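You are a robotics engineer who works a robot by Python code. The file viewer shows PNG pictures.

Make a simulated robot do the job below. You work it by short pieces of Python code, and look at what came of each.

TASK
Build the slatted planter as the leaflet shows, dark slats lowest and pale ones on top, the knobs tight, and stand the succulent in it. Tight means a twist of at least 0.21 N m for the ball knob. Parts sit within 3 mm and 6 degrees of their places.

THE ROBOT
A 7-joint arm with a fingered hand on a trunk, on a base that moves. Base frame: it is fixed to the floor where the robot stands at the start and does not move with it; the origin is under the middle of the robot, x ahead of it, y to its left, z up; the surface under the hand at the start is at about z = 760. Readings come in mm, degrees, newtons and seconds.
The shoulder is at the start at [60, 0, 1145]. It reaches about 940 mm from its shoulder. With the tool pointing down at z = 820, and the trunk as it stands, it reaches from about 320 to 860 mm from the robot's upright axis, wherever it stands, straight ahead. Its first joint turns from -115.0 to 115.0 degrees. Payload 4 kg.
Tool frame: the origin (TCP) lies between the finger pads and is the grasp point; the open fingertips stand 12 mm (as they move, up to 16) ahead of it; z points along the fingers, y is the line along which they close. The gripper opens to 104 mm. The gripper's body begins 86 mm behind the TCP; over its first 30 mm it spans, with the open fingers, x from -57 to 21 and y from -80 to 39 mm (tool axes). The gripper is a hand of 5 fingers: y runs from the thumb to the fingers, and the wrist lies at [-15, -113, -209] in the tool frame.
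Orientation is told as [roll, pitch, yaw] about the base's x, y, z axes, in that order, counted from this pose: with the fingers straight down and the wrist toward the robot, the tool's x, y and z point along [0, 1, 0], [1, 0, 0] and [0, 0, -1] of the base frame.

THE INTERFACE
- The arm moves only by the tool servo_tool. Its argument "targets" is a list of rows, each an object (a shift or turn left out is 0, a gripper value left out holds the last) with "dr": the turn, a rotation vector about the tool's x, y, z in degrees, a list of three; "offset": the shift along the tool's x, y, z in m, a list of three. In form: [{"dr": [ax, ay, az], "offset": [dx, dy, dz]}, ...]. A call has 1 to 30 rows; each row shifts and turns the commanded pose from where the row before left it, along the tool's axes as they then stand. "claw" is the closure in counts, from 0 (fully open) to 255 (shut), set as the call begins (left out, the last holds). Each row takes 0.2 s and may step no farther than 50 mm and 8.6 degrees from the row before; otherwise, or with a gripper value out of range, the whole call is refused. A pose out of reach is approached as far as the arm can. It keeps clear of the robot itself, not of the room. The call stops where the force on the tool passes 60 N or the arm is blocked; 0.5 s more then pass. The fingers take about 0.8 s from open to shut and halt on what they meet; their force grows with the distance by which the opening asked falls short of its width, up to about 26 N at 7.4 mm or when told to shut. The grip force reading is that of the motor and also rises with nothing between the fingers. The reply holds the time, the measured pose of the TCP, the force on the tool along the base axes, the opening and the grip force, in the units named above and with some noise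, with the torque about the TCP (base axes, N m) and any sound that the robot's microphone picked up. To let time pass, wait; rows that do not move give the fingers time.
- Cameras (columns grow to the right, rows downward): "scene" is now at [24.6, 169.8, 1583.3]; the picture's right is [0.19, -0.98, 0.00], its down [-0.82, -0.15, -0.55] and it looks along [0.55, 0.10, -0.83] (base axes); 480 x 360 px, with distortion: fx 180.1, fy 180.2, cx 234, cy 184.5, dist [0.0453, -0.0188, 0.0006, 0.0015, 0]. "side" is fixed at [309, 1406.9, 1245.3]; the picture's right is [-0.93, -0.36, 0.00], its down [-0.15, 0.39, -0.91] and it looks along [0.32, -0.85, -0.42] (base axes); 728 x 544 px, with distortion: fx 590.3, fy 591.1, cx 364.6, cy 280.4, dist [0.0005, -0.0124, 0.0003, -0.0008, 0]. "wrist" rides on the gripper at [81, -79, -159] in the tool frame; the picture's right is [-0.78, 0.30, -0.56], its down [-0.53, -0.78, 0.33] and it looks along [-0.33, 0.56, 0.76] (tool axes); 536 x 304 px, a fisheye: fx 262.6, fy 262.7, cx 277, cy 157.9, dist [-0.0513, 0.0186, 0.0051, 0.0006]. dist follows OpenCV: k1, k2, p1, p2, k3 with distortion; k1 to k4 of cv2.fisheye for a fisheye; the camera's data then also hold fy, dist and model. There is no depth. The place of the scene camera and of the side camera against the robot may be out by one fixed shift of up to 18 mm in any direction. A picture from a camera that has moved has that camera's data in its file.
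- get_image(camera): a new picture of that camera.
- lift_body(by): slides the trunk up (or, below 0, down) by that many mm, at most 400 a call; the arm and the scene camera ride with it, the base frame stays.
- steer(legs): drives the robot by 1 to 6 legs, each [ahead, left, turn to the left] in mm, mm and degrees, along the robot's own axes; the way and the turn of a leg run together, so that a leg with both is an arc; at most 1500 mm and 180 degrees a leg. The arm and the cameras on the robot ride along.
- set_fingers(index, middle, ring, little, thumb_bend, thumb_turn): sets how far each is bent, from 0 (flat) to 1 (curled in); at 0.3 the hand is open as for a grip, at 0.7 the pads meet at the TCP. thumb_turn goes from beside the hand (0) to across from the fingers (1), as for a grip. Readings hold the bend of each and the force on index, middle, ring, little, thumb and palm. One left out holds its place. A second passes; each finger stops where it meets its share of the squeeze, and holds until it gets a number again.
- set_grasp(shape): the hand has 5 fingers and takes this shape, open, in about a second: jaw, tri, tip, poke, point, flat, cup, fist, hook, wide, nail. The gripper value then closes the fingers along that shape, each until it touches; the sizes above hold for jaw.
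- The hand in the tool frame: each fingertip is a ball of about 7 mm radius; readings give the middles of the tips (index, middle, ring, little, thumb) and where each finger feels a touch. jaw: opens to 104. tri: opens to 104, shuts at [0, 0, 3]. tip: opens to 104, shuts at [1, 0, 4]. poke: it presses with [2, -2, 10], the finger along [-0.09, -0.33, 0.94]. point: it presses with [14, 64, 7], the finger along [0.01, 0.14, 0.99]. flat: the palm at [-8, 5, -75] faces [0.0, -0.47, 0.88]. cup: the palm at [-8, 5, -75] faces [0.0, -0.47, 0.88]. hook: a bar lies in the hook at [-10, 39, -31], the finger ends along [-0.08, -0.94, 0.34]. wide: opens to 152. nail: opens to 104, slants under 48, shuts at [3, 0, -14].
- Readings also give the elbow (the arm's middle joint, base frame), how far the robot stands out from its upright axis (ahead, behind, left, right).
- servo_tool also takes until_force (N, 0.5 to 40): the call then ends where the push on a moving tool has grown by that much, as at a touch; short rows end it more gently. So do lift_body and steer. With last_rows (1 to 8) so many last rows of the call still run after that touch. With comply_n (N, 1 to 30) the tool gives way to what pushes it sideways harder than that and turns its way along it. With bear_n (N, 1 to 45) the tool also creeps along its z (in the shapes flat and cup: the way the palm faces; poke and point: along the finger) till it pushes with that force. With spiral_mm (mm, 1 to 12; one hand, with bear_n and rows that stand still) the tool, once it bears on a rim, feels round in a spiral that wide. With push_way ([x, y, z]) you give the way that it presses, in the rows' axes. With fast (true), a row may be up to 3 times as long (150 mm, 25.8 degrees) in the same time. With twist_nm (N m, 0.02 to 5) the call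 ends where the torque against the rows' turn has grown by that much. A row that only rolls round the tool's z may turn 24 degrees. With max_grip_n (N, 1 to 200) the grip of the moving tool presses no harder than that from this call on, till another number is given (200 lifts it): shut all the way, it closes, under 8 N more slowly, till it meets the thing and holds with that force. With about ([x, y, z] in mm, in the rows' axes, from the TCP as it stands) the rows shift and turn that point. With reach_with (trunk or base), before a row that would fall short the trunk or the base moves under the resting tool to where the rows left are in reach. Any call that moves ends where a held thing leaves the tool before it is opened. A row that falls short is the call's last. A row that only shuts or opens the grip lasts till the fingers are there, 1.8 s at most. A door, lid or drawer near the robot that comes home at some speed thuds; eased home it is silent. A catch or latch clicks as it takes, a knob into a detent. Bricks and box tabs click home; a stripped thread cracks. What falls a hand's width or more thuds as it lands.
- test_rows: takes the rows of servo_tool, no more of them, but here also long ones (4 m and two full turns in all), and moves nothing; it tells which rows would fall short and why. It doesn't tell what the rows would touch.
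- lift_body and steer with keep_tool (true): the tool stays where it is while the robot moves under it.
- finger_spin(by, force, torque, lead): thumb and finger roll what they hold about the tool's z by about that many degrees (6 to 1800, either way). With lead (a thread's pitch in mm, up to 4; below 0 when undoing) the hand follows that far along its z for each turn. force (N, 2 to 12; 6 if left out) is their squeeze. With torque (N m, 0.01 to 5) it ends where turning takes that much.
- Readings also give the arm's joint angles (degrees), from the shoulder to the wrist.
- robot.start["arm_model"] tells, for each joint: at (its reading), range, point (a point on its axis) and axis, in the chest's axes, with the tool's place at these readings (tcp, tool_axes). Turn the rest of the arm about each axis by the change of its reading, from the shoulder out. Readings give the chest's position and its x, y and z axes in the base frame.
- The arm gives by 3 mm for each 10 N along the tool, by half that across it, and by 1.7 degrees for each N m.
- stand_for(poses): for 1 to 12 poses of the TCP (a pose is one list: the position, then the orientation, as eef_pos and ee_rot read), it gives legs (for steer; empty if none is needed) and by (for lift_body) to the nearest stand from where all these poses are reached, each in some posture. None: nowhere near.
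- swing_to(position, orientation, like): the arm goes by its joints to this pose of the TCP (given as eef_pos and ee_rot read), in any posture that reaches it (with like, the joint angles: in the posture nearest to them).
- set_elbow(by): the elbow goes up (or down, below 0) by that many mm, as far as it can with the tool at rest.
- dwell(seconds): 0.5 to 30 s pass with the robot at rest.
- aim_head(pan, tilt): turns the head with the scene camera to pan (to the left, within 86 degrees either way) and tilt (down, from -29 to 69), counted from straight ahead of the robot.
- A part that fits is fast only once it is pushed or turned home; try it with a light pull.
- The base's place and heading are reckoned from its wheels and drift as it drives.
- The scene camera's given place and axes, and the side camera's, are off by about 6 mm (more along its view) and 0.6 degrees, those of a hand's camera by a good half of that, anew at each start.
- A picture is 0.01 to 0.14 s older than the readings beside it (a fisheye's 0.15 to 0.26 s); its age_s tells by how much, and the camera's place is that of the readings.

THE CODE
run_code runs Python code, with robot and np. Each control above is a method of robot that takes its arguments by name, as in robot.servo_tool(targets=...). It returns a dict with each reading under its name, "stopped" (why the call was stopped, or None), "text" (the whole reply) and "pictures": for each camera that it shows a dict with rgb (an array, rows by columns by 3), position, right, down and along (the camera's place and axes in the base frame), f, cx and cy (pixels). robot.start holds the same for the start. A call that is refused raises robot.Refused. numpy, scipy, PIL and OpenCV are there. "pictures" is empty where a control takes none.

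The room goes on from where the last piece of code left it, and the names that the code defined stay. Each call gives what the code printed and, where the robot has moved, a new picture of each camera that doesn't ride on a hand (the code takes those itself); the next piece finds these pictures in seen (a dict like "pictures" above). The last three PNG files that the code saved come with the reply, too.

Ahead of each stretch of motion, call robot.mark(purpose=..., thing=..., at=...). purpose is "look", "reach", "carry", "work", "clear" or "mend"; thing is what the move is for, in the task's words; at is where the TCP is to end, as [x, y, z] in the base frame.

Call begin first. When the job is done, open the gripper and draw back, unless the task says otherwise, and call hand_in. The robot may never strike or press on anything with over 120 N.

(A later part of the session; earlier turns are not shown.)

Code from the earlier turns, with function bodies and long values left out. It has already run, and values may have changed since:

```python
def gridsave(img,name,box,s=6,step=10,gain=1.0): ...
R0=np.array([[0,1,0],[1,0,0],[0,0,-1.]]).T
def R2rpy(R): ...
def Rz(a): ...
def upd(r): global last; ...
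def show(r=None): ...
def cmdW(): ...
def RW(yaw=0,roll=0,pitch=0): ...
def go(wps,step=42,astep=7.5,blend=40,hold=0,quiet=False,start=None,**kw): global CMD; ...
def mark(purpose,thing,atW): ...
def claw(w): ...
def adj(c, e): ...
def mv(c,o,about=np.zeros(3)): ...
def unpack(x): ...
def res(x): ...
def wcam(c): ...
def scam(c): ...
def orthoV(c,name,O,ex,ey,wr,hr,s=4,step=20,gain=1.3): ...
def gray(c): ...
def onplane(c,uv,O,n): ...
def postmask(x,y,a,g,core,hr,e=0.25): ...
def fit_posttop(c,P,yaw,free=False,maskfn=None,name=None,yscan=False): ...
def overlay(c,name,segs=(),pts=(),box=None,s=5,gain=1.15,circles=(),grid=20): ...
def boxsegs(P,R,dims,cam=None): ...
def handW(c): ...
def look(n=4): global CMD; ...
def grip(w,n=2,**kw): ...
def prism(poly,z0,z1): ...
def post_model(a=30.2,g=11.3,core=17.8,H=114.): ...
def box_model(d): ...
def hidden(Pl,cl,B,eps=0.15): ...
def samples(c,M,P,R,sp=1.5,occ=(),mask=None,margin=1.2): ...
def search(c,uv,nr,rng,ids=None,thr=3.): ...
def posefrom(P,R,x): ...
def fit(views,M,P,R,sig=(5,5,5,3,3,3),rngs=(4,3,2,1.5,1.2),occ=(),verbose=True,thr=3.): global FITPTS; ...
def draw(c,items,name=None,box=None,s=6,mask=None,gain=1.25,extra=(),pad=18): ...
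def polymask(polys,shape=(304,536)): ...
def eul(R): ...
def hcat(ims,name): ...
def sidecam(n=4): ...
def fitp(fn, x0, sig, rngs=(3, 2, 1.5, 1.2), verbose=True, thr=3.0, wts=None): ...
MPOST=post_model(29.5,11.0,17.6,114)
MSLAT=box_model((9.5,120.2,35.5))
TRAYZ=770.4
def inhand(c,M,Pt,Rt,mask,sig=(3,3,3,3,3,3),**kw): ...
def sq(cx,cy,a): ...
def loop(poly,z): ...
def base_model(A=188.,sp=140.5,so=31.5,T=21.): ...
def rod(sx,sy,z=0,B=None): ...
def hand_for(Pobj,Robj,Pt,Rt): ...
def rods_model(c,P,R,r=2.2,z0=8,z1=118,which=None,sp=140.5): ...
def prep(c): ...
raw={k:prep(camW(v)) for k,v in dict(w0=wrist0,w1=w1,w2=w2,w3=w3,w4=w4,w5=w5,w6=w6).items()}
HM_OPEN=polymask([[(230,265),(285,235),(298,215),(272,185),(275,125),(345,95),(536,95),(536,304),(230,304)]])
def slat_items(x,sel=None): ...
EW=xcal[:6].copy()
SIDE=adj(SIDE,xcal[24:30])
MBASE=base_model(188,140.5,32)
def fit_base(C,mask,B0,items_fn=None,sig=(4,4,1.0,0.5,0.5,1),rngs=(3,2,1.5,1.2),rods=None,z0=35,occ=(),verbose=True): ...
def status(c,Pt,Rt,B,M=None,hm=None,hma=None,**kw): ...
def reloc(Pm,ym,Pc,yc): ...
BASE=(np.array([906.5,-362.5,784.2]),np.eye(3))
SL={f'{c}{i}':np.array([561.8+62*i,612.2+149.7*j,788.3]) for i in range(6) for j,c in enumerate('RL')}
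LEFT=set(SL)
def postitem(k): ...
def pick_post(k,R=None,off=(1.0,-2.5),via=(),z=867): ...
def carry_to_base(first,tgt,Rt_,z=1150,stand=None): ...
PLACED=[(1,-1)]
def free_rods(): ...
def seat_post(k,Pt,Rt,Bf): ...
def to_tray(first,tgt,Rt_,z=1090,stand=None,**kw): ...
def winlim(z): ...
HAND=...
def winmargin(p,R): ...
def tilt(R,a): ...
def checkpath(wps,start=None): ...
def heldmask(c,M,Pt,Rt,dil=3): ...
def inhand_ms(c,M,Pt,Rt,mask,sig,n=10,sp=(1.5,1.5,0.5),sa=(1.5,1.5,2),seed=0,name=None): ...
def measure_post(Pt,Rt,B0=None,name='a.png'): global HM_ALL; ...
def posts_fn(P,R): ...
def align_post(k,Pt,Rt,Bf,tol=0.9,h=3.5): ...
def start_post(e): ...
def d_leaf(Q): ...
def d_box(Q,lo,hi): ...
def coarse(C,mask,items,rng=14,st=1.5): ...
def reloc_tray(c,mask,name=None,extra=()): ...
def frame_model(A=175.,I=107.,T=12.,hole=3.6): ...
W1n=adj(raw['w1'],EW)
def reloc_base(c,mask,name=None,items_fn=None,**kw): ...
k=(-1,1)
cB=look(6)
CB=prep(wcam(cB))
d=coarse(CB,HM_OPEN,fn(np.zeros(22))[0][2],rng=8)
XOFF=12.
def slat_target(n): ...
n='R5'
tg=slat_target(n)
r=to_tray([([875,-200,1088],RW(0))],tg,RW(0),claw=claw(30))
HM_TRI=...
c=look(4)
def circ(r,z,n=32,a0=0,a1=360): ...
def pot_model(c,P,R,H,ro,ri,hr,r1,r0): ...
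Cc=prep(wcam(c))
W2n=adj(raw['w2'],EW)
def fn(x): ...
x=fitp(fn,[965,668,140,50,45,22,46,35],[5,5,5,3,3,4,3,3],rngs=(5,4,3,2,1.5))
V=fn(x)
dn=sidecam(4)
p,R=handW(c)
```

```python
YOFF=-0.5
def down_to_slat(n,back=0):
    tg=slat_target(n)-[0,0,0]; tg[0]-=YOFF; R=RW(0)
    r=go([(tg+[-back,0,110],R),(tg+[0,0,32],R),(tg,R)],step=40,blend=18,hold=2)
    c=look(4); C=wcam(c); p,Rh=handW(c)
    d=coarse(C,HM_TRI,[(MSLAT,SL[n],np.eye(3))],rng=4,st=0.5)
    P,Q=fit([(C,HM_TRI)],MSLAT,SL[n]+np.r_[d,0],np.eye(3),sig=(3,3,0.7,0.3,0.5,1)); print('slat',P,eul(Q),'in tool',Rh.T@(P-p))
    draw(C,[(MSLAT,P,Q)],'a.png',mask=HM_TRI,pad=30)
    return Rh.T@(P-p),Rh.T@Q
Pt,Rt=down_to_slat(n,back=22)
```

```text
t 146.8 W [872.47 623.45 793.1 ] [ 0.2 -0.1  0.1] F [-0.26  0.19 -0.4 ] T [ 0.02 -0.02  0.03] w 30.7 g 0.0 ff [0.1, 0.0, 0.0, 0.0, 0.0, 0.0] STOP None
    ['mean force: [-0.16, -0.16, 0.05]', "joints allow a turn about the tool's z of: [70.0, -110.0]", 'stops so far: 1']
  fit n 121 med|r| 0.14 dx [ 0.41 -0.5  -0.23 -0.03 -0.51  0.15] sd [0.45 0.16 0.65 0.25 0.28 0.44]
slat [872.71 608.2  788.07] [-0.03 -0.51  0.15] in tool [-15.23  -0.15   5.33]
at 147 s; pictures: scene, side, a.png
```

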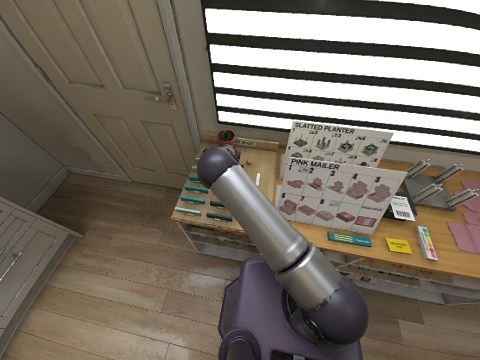

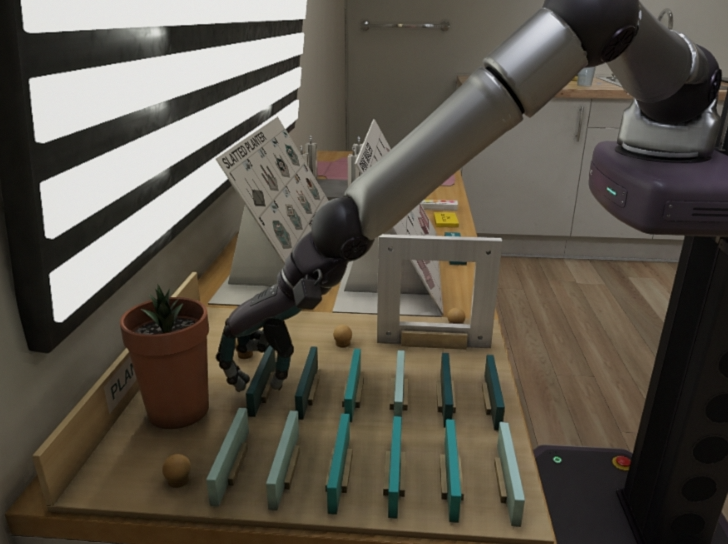

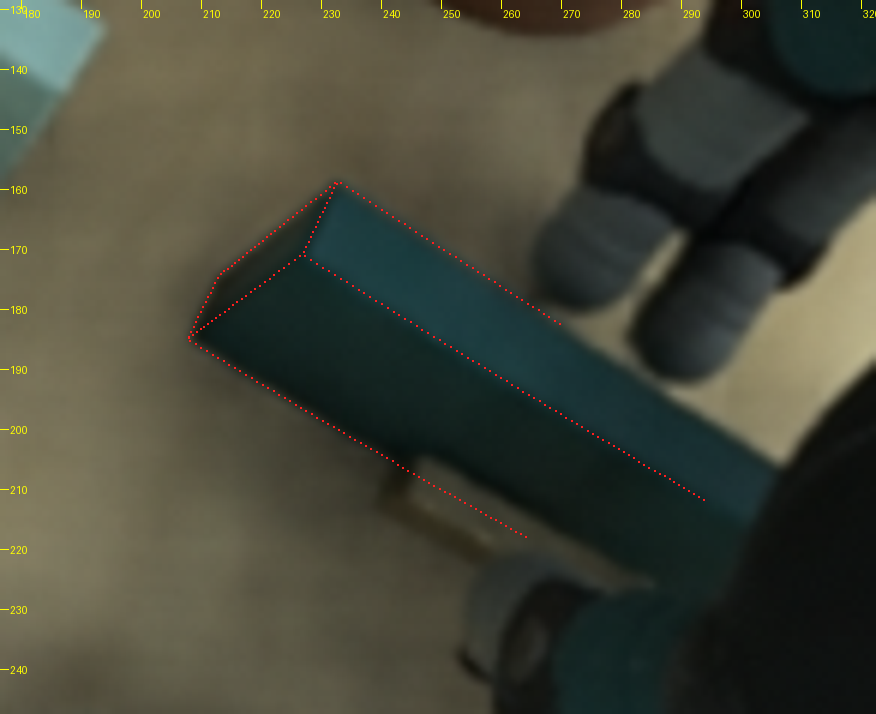

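```python
r=grip(None,2,max_grip_n=12); print(r['fingertips'])
LEFT.discard(n)
mark('carry','dark slat',[977,-348,808])
p,R=cmdW()
r=carry_to_base([(p+[0,0,35],R),(p+[-22,0,130],R),([870,560,1090],R)],[930,-350],RW(0),z=1090)
print(r['fingertips'])
HM_SL=polymask([[(262,185),(268,168),(292,130),(345,96),(362,96),(422,132),(487,198),(536,182),(536,304),(412,304),(382,252),(380,240),(330,262),(310,266),(290,258),(284,248),(258,240),(251,212),(262,203),(290,210),(300,214),(304,204),(285,196)]])
c=look(5)
Pt,Rt=inhand_ms(c,MSLAT,Pt,Rt,HM_SL,(3,3,1.5,1.5,6,3),n=14,sp=(1,2,1),sa=(3,1,1.5)); print(Pt,eul(R0@Rt))
HM_ALL=HM_SL|heldmask(c,MSLAT,Pt,Rt)
p,R=handW(c); draw(wcam(c),[(MSLAT,p+R@Pt,R@Rt)],'b.png',box=(190,120,400,290),s=6.5,mask=HM_SL)
reloc_base(c,HM_ALL,'a.png',items_fn=posts_fn,rods=[])
```

```text
t 148.6 W [872.6  623.51 793.  ] [ 0.2 -0.1  0.2] F [ 1.11 -0.14  0.  ] T [0. 0. 0.] w 6.2 g 12.5 ff [5.2, 5.1, 0.0, 0.1, 10.1, 0.1] STOP None
    ['mean force: [0.27, 0.27, 0.09]', 'touch: [[8.2, 4.9, 3.7], [-8.7, 4.5, 3.7], -, -, [0.1, -6.8, 3.5]]', "joints allow a turn about the tool's z of: [70.0, -110.0]", 'stops so far: 1']
[[7.8, 9.0, 3.7], [-8.9, 8.1, 3.8], [-25.2, -7.5, -57.8], [-36.1, -7.9, -65.3], [0.1, -11.0, 2.1]]
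t 152.8 W [ 928.39  100.61 1093.3 ] [-0.2  0.  -0.3] F [0.15 0.79 0.  ] T [-0.03  0.04  0.  ] w 5.2 g 12.4 ff [5.0, 5.9, 0.0, 0.0, 11.0, 0.0] STOP None
    ['touch: [[8.8, 4.5, 3.9], [-7.9, 3.9, 4.1], -, -, [0.5, -6.0, 2.5]]', "joints allow a turn about the tool's z of: [110.0, -60.0]", 'stops so far: 1']
leg [  -0.4 -450.6   -0.3] rob [ 227.85 -144.75    0.1 ]
t 155.6 W [ 929.26 -340.43 1092.5 ] [-0.4 -0.1 -0.2] F [-0.25 -0.13  0.6 ] T [-0.03 -0.   -0.03] w 4.8 g 11.8 ff [4.9, 5.8, 0.0, 0.0, 10.8, 0.1] STOP None
    ['touch: [[7.5, 4.6, 4.5], [-9.5, 2.5, 3.5], -, -, [-0.1, -6.3, 2.9]]', 'stops so far: 1']
[[8.1, 9.4, 4.4], [-8.4, 8.6, 2.3], [-26.5, -3.4, -65.1], [-37.1, -5.4, -71.6], [-0.2, -10.9, 3.0]]
  ms score 97.7 of 132
[-15.55  -0.93   6.71] [-0.53 -2.51 -4.14]
  coarse [0. 0.]
  fitp n 642 med|r| 0.25 
   x  [ 0.48 -0.18 -0.62 -0.05 -0.03  0.12] 
   sd [0.1  0.1  0.44 0.04 0.05 0.05]
  reloc shift [-0.48  0.18] turn -0.12 rob [ 227.82 -143.17   -0.01]
at 156 s; pictures: scene, side, b.png, a.png
```

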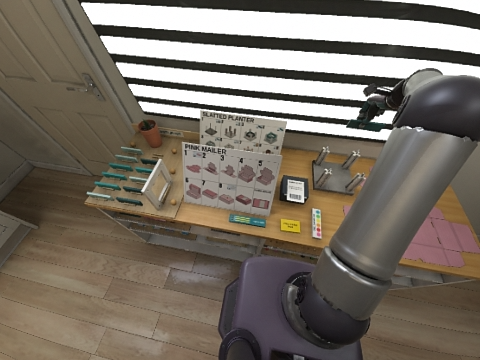

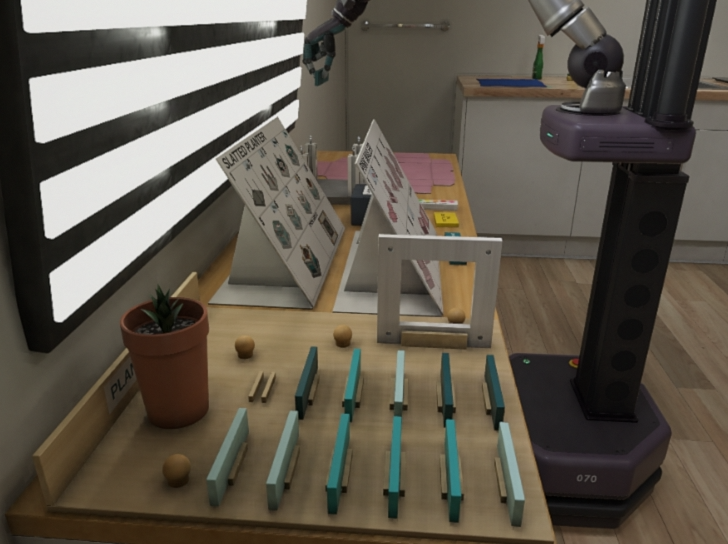

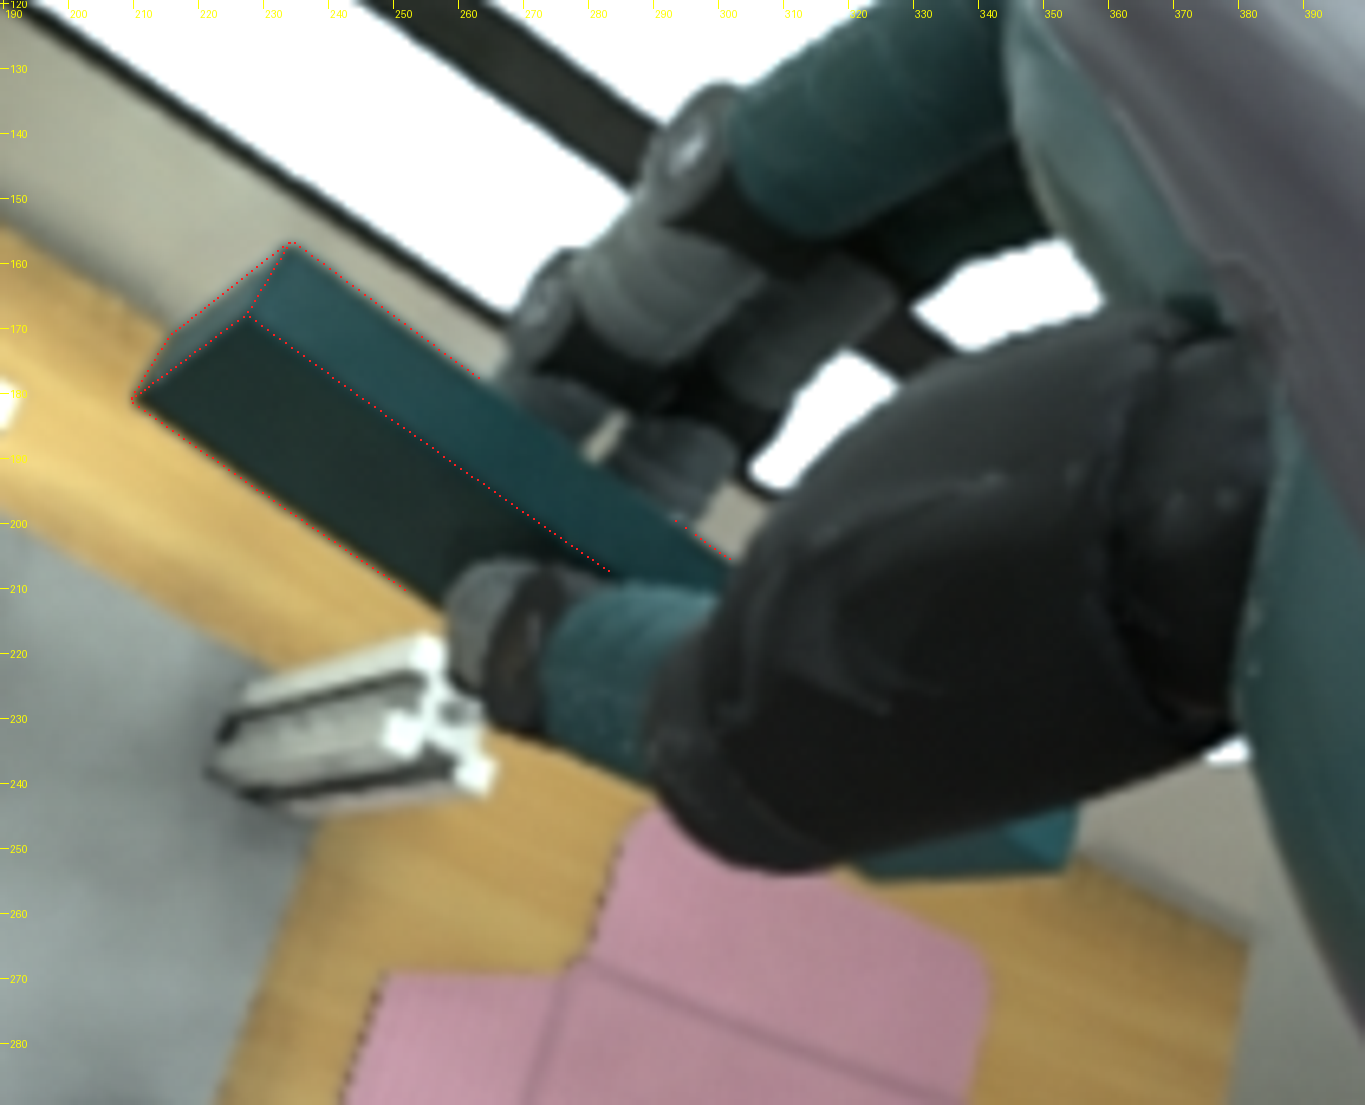

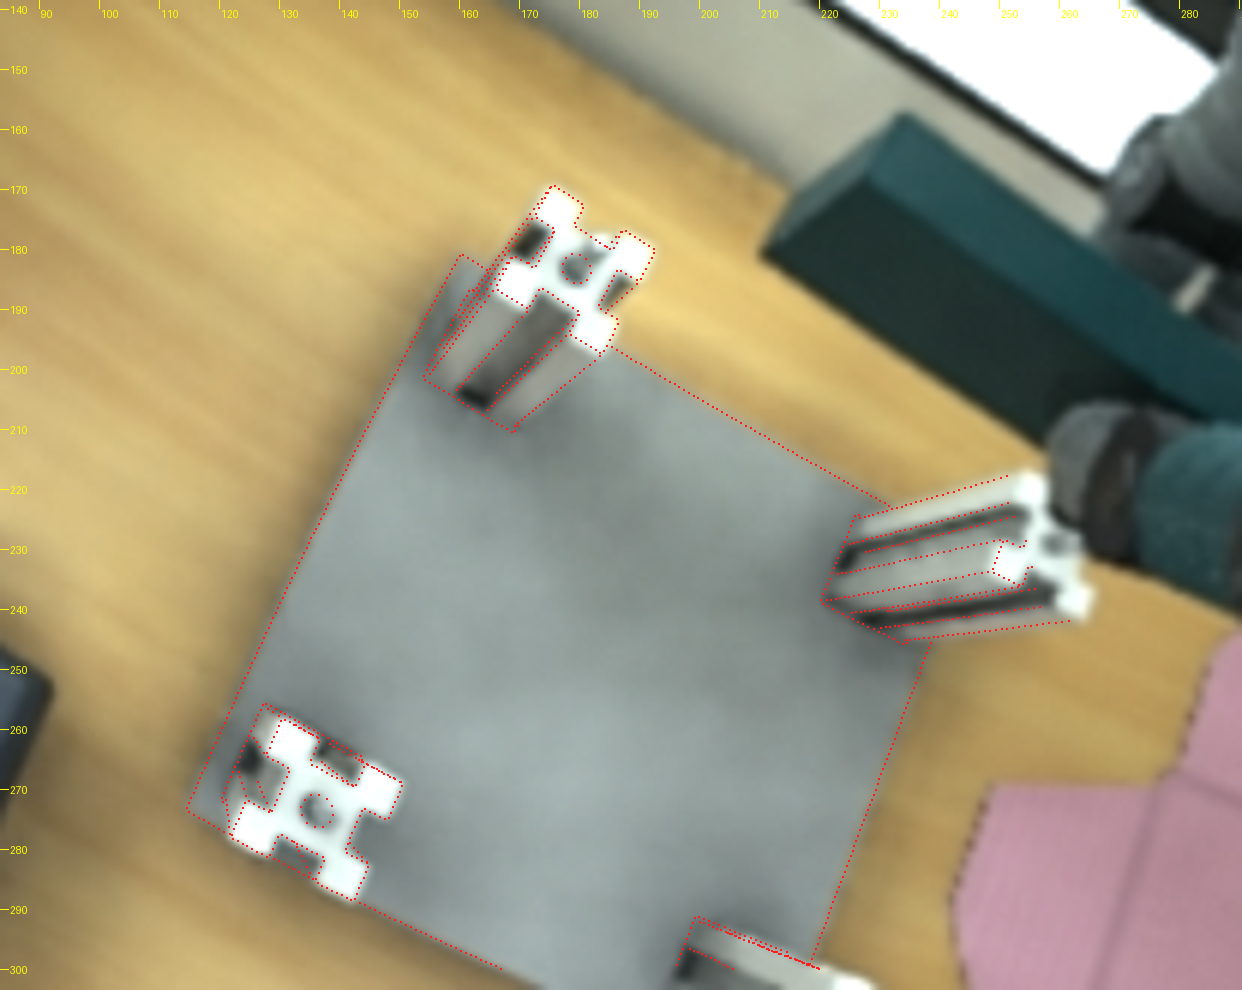

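```python
HM_SL=polymask([[(264,176),(268,164),(290,132),(345,96),(362,96),(422,132),(487,198),(536,182),(536,304),(412,304),(381,252),(378,236),(357,245),(322,255),(310,257),(296,253),(287,243),(263,234),(256,224),(255,211),(262,203),(274,203),(285,207),(298,208),(303,200),(306,196),(300,194),(296,197),(287,190),(281,186)]])
Pt,Rt=inhand_ms(c,MSLAT,Pt,Rt,HM_SL,(3,3,1.5,3,6,3),n=8,sp=(0.5,0.5,1),sa=(1,1,1)); print(Pt,eul(R0@Rt))
p,R=handW(c); draw(wcam(c),[(MSLAT,p+R@Pt,R@Rt)],'b.png',box=(200,140,370,270),s=8,mask=HM_SL)
POSTTOP=110.5
SIDES={'back':((70.25,0),0),'front':((-70.25,0),0),'left':((0,70.25),-90),'right':((0,-70.25),-90)}
INS=[]  # (side, level)
def slat_pose(side,zb,B):
    (a,b),y=SIDES[side]; return B[0]+B[1]@np.array([a,b,zb+17.75]),B[1]@Rz(y)
def posts_fn(P,R):
    return [(MPOST,P+R@np.array([sx*70.25,sy*70.25,POSTTOP]),R) for sx,sy in PLACED]+[(MSLAT,*slat_pose(s,l*SH,(P,R))) for s,l in INS]
SH=35.5
side='back'
t1=hand_for(*slat_pose(side,POSTTOP+7,BASE),Pt,Rt); print(t1[0],R2rpy(t1[1]))
wps=[(t1[0]+[-8,0,60],t1[1]),(t1[0]+[0,0,25],t1[1]),t1]; print(checkpath(wps))
r=go(wps,step=32,blend=15,hold=2)
def side_posts(side):
    return {'back':[(1,1),(1,-1)],'front':[(-1,1),(-1,-1)],'left':[(1,1),(-1,1)],'right':[(1,-1),(-1,-1)]}[side]
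def measure_slat(side,Pt,Rt,B0,name='a.png',n=4,cs=False):
    global HM_ALL,cS
    c=cS=look(6); C=prep(wcam(c)); p,R=handW(c)
    a,b=inhand_ms(c,MSLAT,Pt,Rt,HM_SL,(2,2,1,3,4,3),n=n,sp=(0.5,0.7,0.7),sa=(1,1,1))
    HM_ALL=HM_SL|heldmask(c,MSLAT,a,b,2)
    if cs: d=coarse(C,HM_ALL,[(MBASE,*B0)]+posts_fn(*B0),rng=7,st=1); B0=(B0[0]+np.r_[d,0],B0[1])
    Bf=fit_base(C,HM_ALL,(B0[0],Rz(eul(B0[1])[2])),items_fn=posts_fn,rods=[],sig=(4,4,1.5,0.25,0.25,1))
    # the two posts by themselves
    off={}
    for sx,sy in side_posts(side):
        P0=Bf[0]+Bf[1]@np.array([sx*70.25,sy*70.25,POSTTOP])
        P,Q=fit([(C,HM_ALL)],MPOST,P0,Bf[1],sig=(0.7,0.7,0.05,0.3,0.3,1.5),rngs=(2,1.5,1.2),verbose=False,occ=[it for it in posts_fn(*Bf) if np.linalg.norm(it[1]-P0)>1]+[(MBASE,*Bf)])
        off[(sx,sy)]=(Bf[1].T@(P-P0),eul(Bf[1].T@Q)[2])
    Ps,Qs=slat_pose(side,0,Bf); Pm,Qm=p+R@a,R@b
    e1=Qs.T@(Pm+Qm@[0,60.1,-17.75]-Ps)+[0,0,17.75]; e2=Qs.T@(Pm+Qm@[0,-60.1,-17.75]-Ps)+[0,0,17.75]
    print('inhand',a,eul(R0@b),'| base',Bf[0],eul(Bf[1]),'\n ends',e1,e2,'rot',eul(Qs.T@Qm),'\n posts',{k:(Rz(SIDES[side][1]).T@v[0],round(v[1],1)) for k,v in off.items()})
    if name: draw(C,[(MBASE,*Bf),(MSLAT,Pm,Qm)]+posts_fn(*Bf),name,mask=HM_SL,box=(120,110,400,304),s=5)
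    return a,b,Bf,off
Pt,Rt,Bf,off=measure_slat(side,Pt,Rt,BASE,cs=True)
```

```text
ms score 118.4 of 180
[-15.37  -1.76   5.24] [-1.33 -2.83 -4.59]
[ 977.53 -347.16  925.01] [1.55 2.72 4.66]
32.9
t 157.5 W [ 976.89 -348.27  924.9 ] [1.2  2.6  4.39] F [-0.    0.32 -0.6 ] T [ 0.02 -0.02  0.01] w 5.0 g 11.4 ff [4.9, 6.5, 0.0, 0.0, 11.4, 0.1] STOP None
    ['mean force: [0.47, 0.22, -0.21]', 'touch: [[9.4, 3.0, 3.9], [-9.1, 3.6, 3.8], -, -, [-0.1, -6.4, 3.2]]', "joints allow a turn about the tool's z of: [90.0, -40.0]", 'stops so far: 1']
  ms score 115.4 of 171
  fitp n 785 med|r| 0.24 
   x  [ 0.8  -0.17 -1.26 -0.17 -0.41 -0.15] 
   sd [0.11 0.07 0.26 0.06 0.08 0.04]
inhand [-15.89  -0.96   5.84] [-1.33 -2.05 -2.95] | base [ 906.3  -364.67  782.94] [-0.17 -0.41 -0.15] 
 ends [ -0.6   60.12 118.65] [  2.69 -60.03 118.46] rot [0.09 1.05 1.57] 
 posts {(1, 1): (array([-0.07, -0.03,  0.01]), np.float64(-0.2)), (1, -1): (array([-0.11,  0.75, -0.  ]), np.float64(0.5))}
at 157 s; pictures: scene, side, b.png, a.png
```

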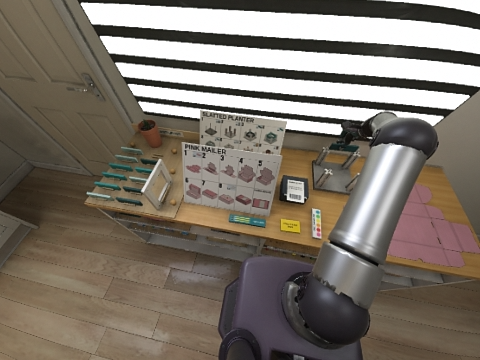

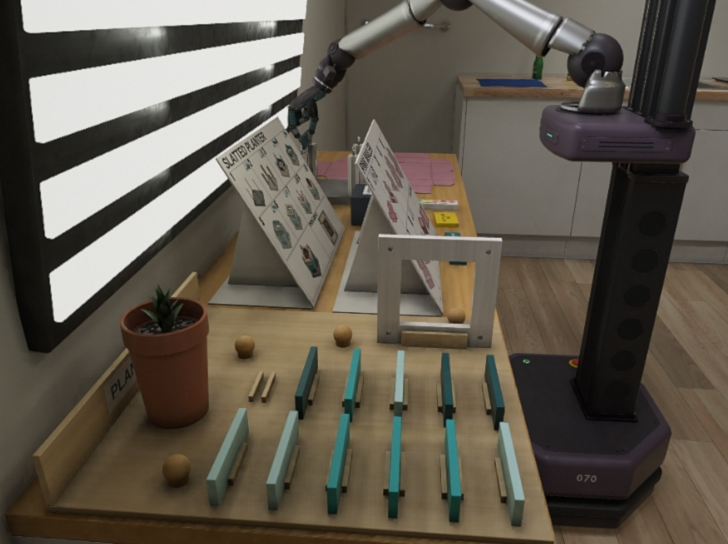

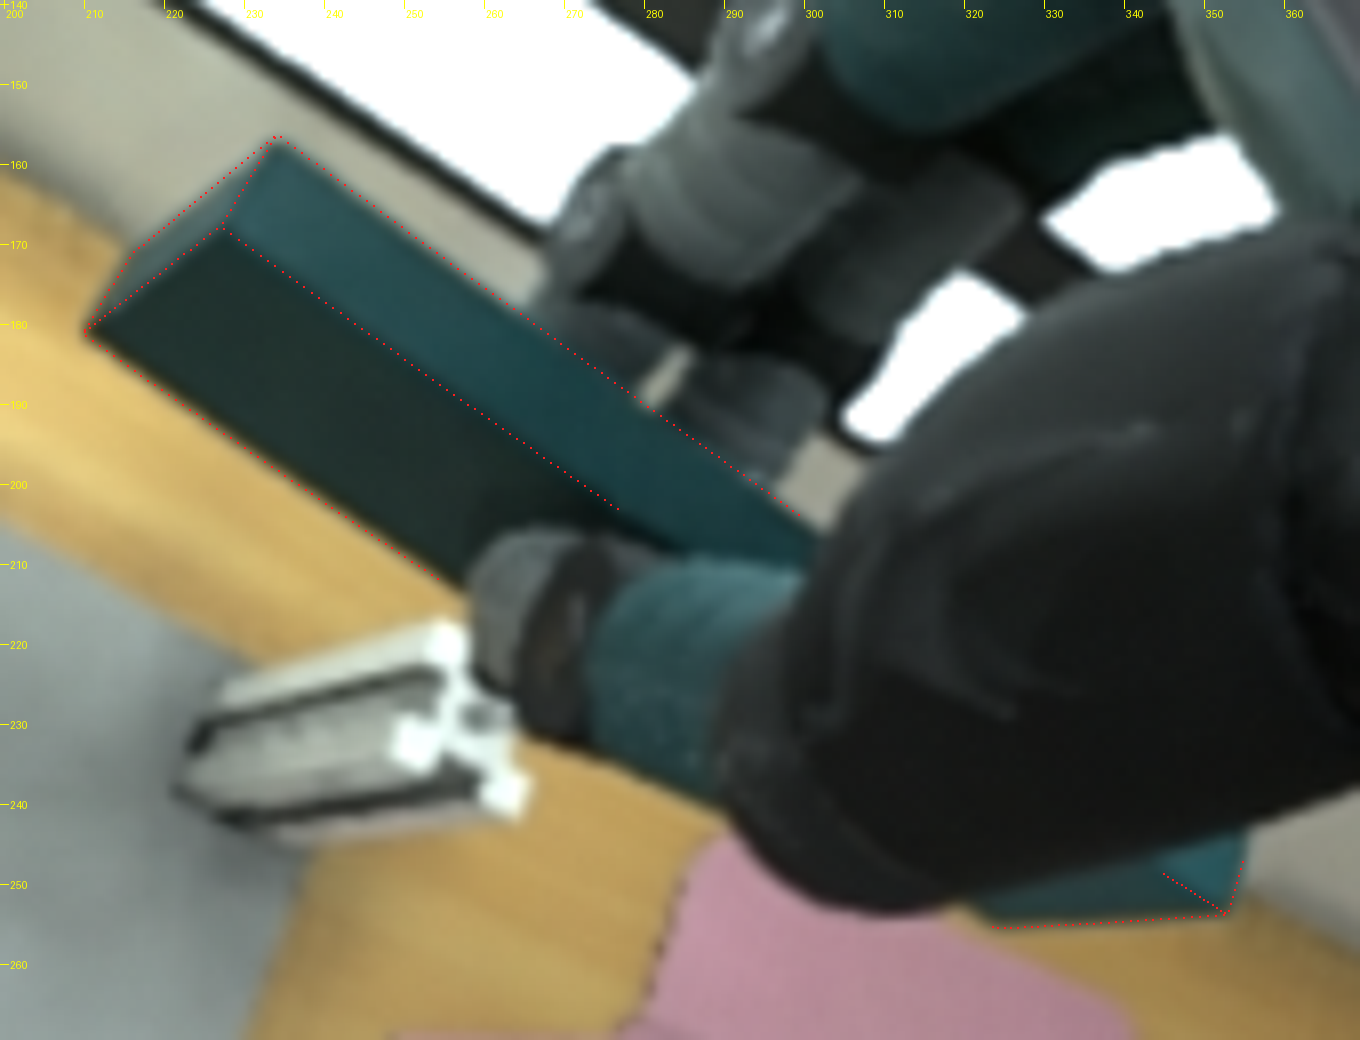

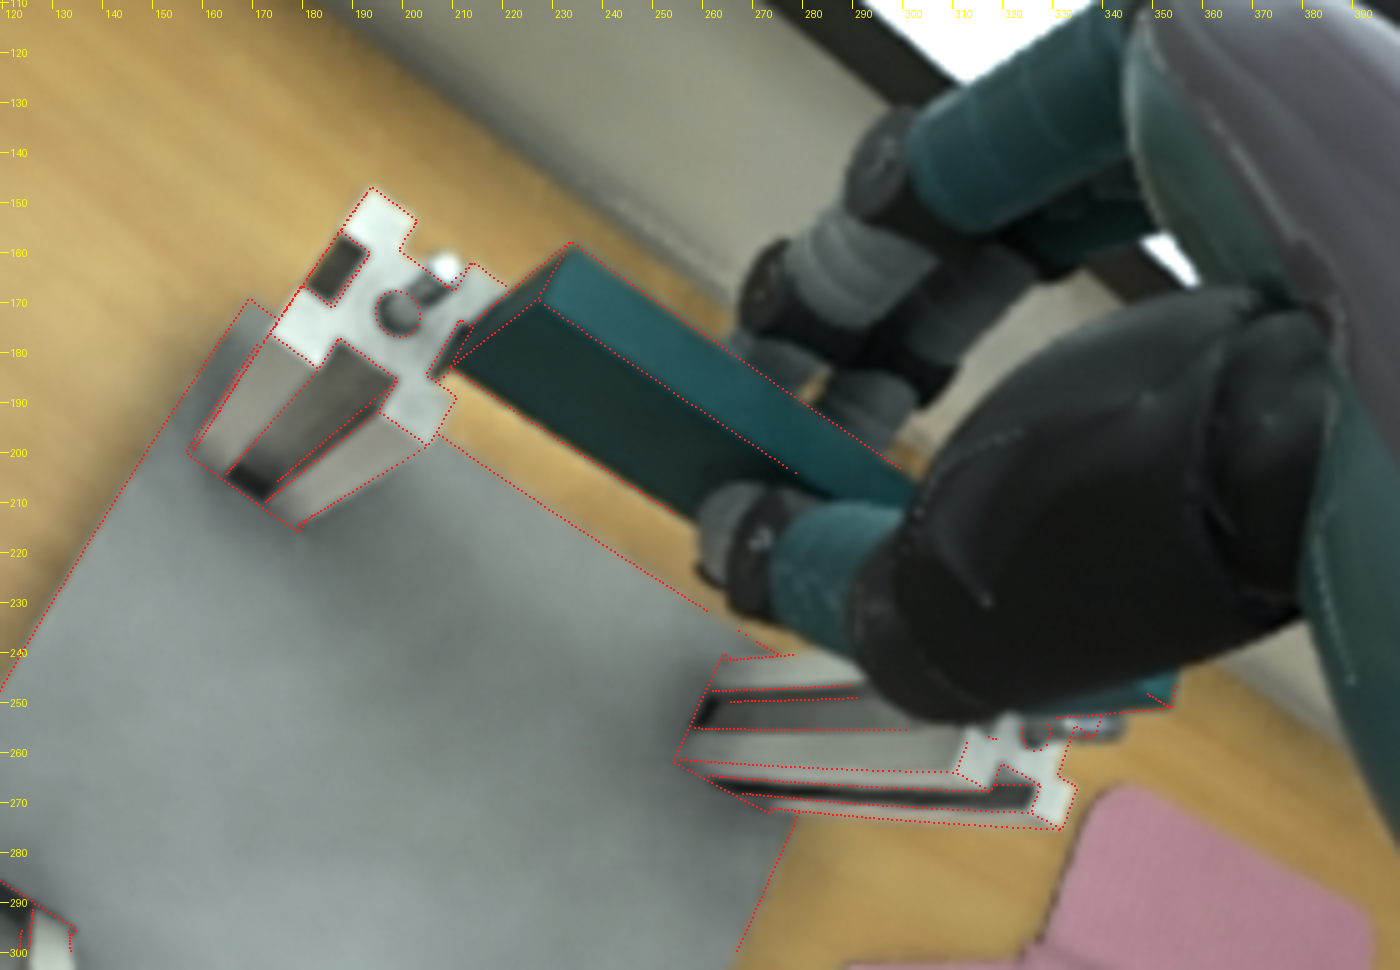

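```python
VB=[(CB,HM_OPEN,B0_) for B0_ in [(BASE[0]+[-0.75,-0.5,-0.5],np.eye(3))]]
```

```text
at 157 s; pictures: none, as the robot has not moved
```

```python
def initB(C,m):
    d=coarse(C,m,[(MBASE,*BASE)]+posts_fn(*BASE),rng=20,st=2); return fit_base(C,m,(BASE[0]+np.r_[d,0],np.eye(3)),items_fn=posts_fn,rods=[],sig=(4,4,1.5,0.2,0.2,1),verbose=False)
VB=[]
for C_,m in [(CB,HM_OPEN),(prep(wcam(c)),HM_SL|heldmask(c,MSLAT,Pt,Rt,4)),(prep(wcam(cS)),HM_ALL)]:
    VB.append((C_,m,initB(C_,m))); print(VB[-1][2][0],eul(VB[-1][2][1]))
def fn(x):
    V=[]; MP=post_model(x[1],x[2],x[3],114)
    for j,(C_,m,B_) in enumerate(VB):
        P,R=posefrom(B_[0],np.eye(3),x[17+6*j:23+6*j]); it=[(MBASE,P,R)]
        for i,(sx,sy) in enumerate(PLACED):
            q=x[5+3*i:8+3*i]; it.append((MP,P+R@np.array([sx*x[4]/2+q[0],sy*x[4]/2+q[1],x[0]]),R@Rz(q[2])))
        V.append((C_,m,it))
    return V
x=fitp(fn,np.r_[110.5,29.5,11,17.6,140.5,np.zeros(12),np.zeros(18)],np.r_[3,0.5,0.5,0.5,0.5,np.tile([0.5,0.5,2],4),np.tile([3,3,2,0.3,0.3,1],3)],rngs=(2,1.5,1.2))
print(x[:5]); print(x[5:17].reshape(4,3)); print(x[17:].reshape(-1,6))
```

```text
[ 905.93 -363.02  782.26] [-0.13  0.02  0.15]
[ 906.64 -362.68  782.97] [-0.22 -0.18 -0.  ]
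[ 906.22 -364.64  782.98] [-0.14 -0.36 -0.13]
  fitp n 2463 med|r| 0.17 
   x  [108.94  29.84  11.2   17.92 140.26  -0.2    0.24   0.7   -0.51   0.45  -0.19   0.63  -0.26   0.11  -0.4   -0.01   0.21  -0.11  -0.04   1.35  -0.08   0.1
  -0.01   0.04   0.12   1.07  -0.11  -0.04  -0.13   0.31  -0.07   0.92  -0.    -0.11  -0.24] 
   sd [0.54 0.08 0.1  0.14 0.33 0.24 0.26 0.32 0.24 0.21 0.22 0.22 0.27 0.5  0.23 0.21 0.39 0.11 0.11 0.32 0.08 0.09 0.07 0.14 0.13 0.42 0.09 0.1  0.07 0.12 0.08
 0.33 0.07 0.08 0.06]
[108.94  29.84  11.2   17.92 140.26]
[[-0.2   0.24  0.7 ]
 [-0.51  0.45 -0.19]
 [ 0.63 -0.26  0.11]
 [-0.4  -0.01  0.21]]
[[-0.11 -0.04  1.35 -0.08  0.1  -0.01]
 [ 0.04  0.12  1.07 -0.11 -0.04 -0.13]
 [ 0.31 -0.07  0.92 -0.   -0.11 -0.24]]
at 157 s; pictures: none, as the robot has not moved
```

```python
POSTTOP=109.0; MPOST=post_model(29.8,11.2,17.9,114); MBASE=base_model(187.7,140,31.9); HS=70.0; SH=36.
SIDES={'back':((HS,0),0),'front':((-HS,0),0),'left':((0,HS),-90),'right':((0,-HS),-90)}
def rod(sx,sy,z=0,B=None):
    P,R=B or BASE; return P+R@np.array([sx*HS,sy*HS,z])
def posts_fn(P,R):
    return [(MPOST,P+R@np.array([sx*HS,sy*HS,POSTTOP]),R) for sx,sy in PLACED]+[(MSLAT,*slat_pose(s,l*SH,(P,R))) for s,l in INS]
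def measure_slat(side,Pt,Rt,B0,name='a.png',n=4,cs=False,c=None):
    global HM_ALL,cS,ENDS
    c=cS=c or look(6); C=prep(wcam(c)); p,R=handW(c)
    a,b=inhand_ms(c,MSLAT,Pt,Rt,HM_SL,(2,2,0.8,3,4,3),n=n,sp=(0.5,0.7,0.3),sa=(1,1,1))
    HM_ALL=HM_SL|heldmask(c,MSLAT,a,b,2)
    if cs: d=coarse(C,HM_ALL,[(MBASE,*B0)]+posts_fn(*B0),rng=7,st=1); B0=(B0[0]+np.r_[d,0],B0[1])
    Bf=fit_base(C,HM_ALL,(B0[0],Rz(eul(B0[1])[2])),items_fn=posts_fn,rods=[],sig=(4,4,1.5,0.25,0.25,1),verbose=False)
    off={}
    for sx,sy in side_posts(side):
        P0=rod(sx,sy,POSTTOP,Bf)
        P,Q=fit([(C,HM_ALL)],MPOST,P0,Bf[1],sig=(0.7,0.7,0.05,0.3,0.3,1.5),rngs=(2,1.5,1.2),verbose=False,occ=[it for it in posts_fn(*Bf) if np.linalg.norm(it[1]-P0)>1]+[(MBASE,*Bf)])
        off[(sx,sy)]=(Bf[1].T@(P-P0),eul(Bf[1].T@Q)[2])
    Ps,Qs=slat_pose(side,0,Bf); Pm,Qm=p+R@a,R@b
    e1=Qs.T@(Pm+Qm@[0,60.1,-17.75]-Ps)+[0,0,17.75]; e2=Qs.T@(Pm+Qm@[0,-60.1,-17.75]-Ps)+[0,0,17.75]; ENDS=(e1,e2,eul(Qs.T@Qm))
    print('inhand',a,eul(R0@b),'| base',Bf[0],eul(Bf[1]),'\n ends',e1,e2,'rot',eul(Qs.T@Qm),'\n posts',[((Rz(SIDES[side][1]).T@v[0])[:2],round(float(v[1]),1)) for k,v in off.items()])
    if name: draw(C,[(MBASE,*Bf),(MSLAT,Pm,Qm)]+posts_fn(*Bf),name,mask=HM_SL,box=(120,110,400,304),s=5)
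    return a,b,Bf,off
def slat_goal(side,zb,Bf,off):
    # follow the two posts' measured offsets
    P,Q=slat_pose(side,zb,Bf); Z=Rz(SIDES[side][1]).T
    o1,o2=[Z@off[k][0] for k in side_posts(side)]
    return P+Q@np.r_[((o1+o2)/2)[:2],0],Q@Rz(np.degrees(-(o1[0]-o2[0])/140))
Pt,Rt,Bf,off=measure_slat(side,Pt,Rt,Bf,c=cS,name=None)
t1=hand_for(*slat_goal(side,POSTTOP+2.5,Bf,off),Pt,Rt)
r=go([t1],step=4,astep=1.2,hold=2)
Pt,Rt,Bf,off=measure_slat(side,Pt,Rt,Bf)
```

```text
ms score 115.6 of 171
inhand [-15.87  -1.01   5.74] [-1.25 -2.08 -2.9 ] | base [ 906.39 -364.51  784.21] [-0.2  -0.25 -0.19] 
 ends [ -0.9  60.  117.8] [  2.57 -60.15 117.38] rot [0.2  0.86 1.66] 
 posts [(array([-0.03, -0.02]), -0.4), (array([0.03, 0.16]), 0.8)]
t 158.5 W [ 977.32 -346.94  918.5 ] [1.5  1.9  2.99] F [-0.16  0.16 -0.1 ] T [ 0.01 -0.01  0.03] w 5.0 g 12.5 ff [4.9, 6.5, 0.1, 0.1, 11.4, 0.1] STOP None
    ['mean force: [0.26, -0.37, -0.47]', 'touch: [[9.1, 4.4, 4.7], [-9.2, 3.0, 4.1], -, -, [-0.5, -6.4, 3.8]]', "joints allow a turn about the tool's z of: [90.0, -40.0]", 'stops so far: 1']
  ms score 112.3 of 168
inhand [-15.74  -1.     5.63] [-0.54 -2.14 -2.46] | base [ 906.27 -365.26  783.92] [-0.25 -0.36 -0.28] 
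 ends [ -0.14  61.52 111.36] [  1.42 -58.64 109.  ] rot [1.12 0.06 0.74] 
 posts [(array([-0.09, -0.01]), -0.5), (array([0.11, 0.11]), 0.7)]
at 159 s; pictures: scene, side, a.png
```

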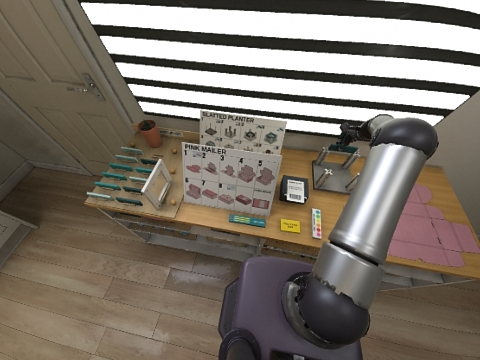

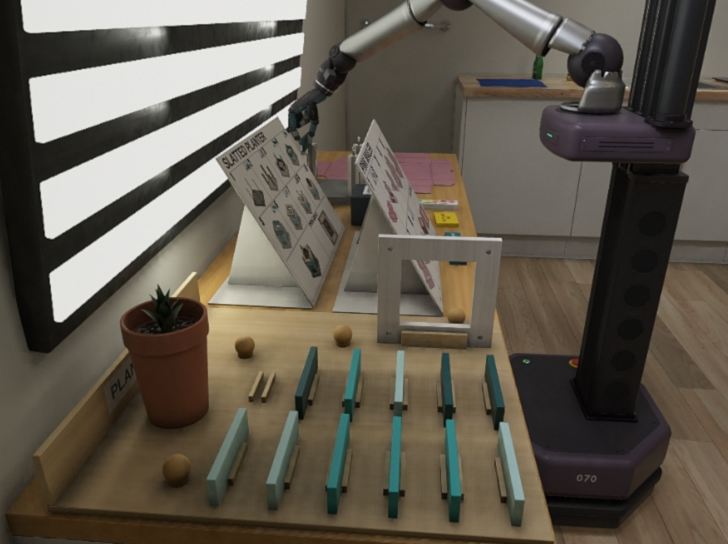

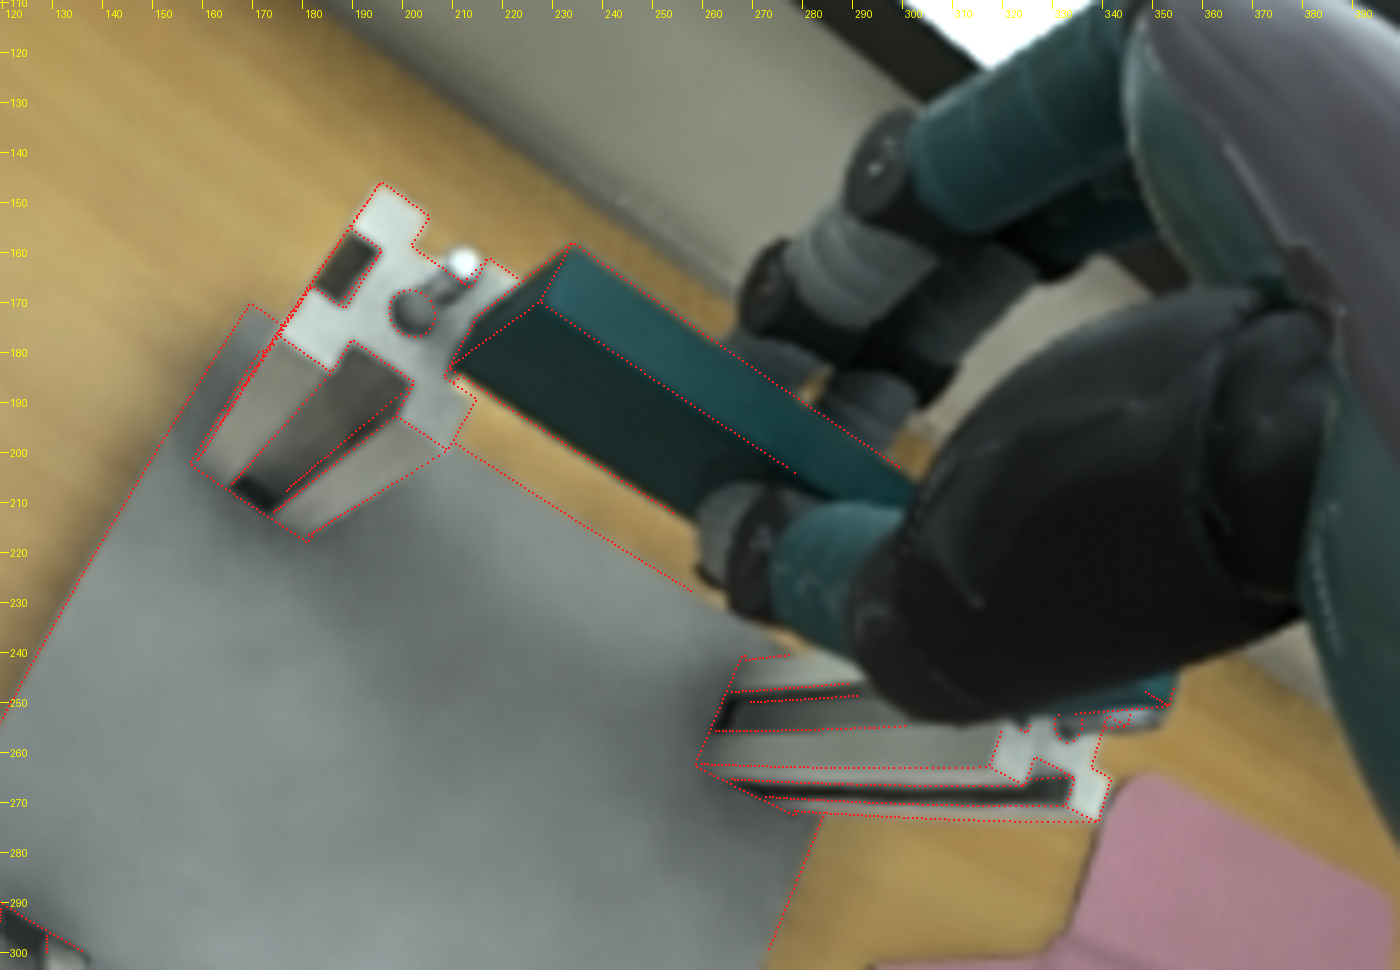

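```python
def start_slat(side,Pt,Rt,Bf,off,depth=14):
    t1=hand_for(*slat_goal(side,POSTTOP+1.5,Bf,off),Pt,Rt)
    return go([t1,(t1[0]+[0,0,-1.5-depth],t1[1])],step=2.5,astep=0.6,until_force=2.5,hold=1,blend=0.1)
r=start_slat(side,Pt,Rt,Bf,off)
Pt,Rt,Bf,off=measure_slat(side,Pt,Rt,Bf)
```

```text
t 161.0 W [ 976.55 -349.32  903.3 ] [0.   1.7  2.39] F [0.03 0.41 0.  ] T [0.   0.01 0.01] w 5.0 g 11.7 ff [5.0, 6.5, 0.1, 0.0, 11.3, 0.0] STOP None
    ['touch: [[8.5, 3.8, 3.6], [-9.2, 2.8, 4.2], -, -, [-0.6, -5.9, 3.0]]', "joints allow a turn about the tool's z of: [90.0, -40.0]", 'stops so far: 1']
  ms score 104.9 of 170
inhand [-16.1   -0.92   6.02] [-0.86 -1.88 -2.84] | base [ 907.99 -362.87  784.62] [-0.05 -0.33 -0.17] 
 ends [ 0.77 58.86 95.2 ] [  0.11 -61.34  96.52] rot [-0.63  0.12 -0.32] 
 posts [(array([-0.07, -0.07]), -0.3), (array([0.13, 0.06]), 0.5)]
at 161 s; pictures: scene, side, a.png
```

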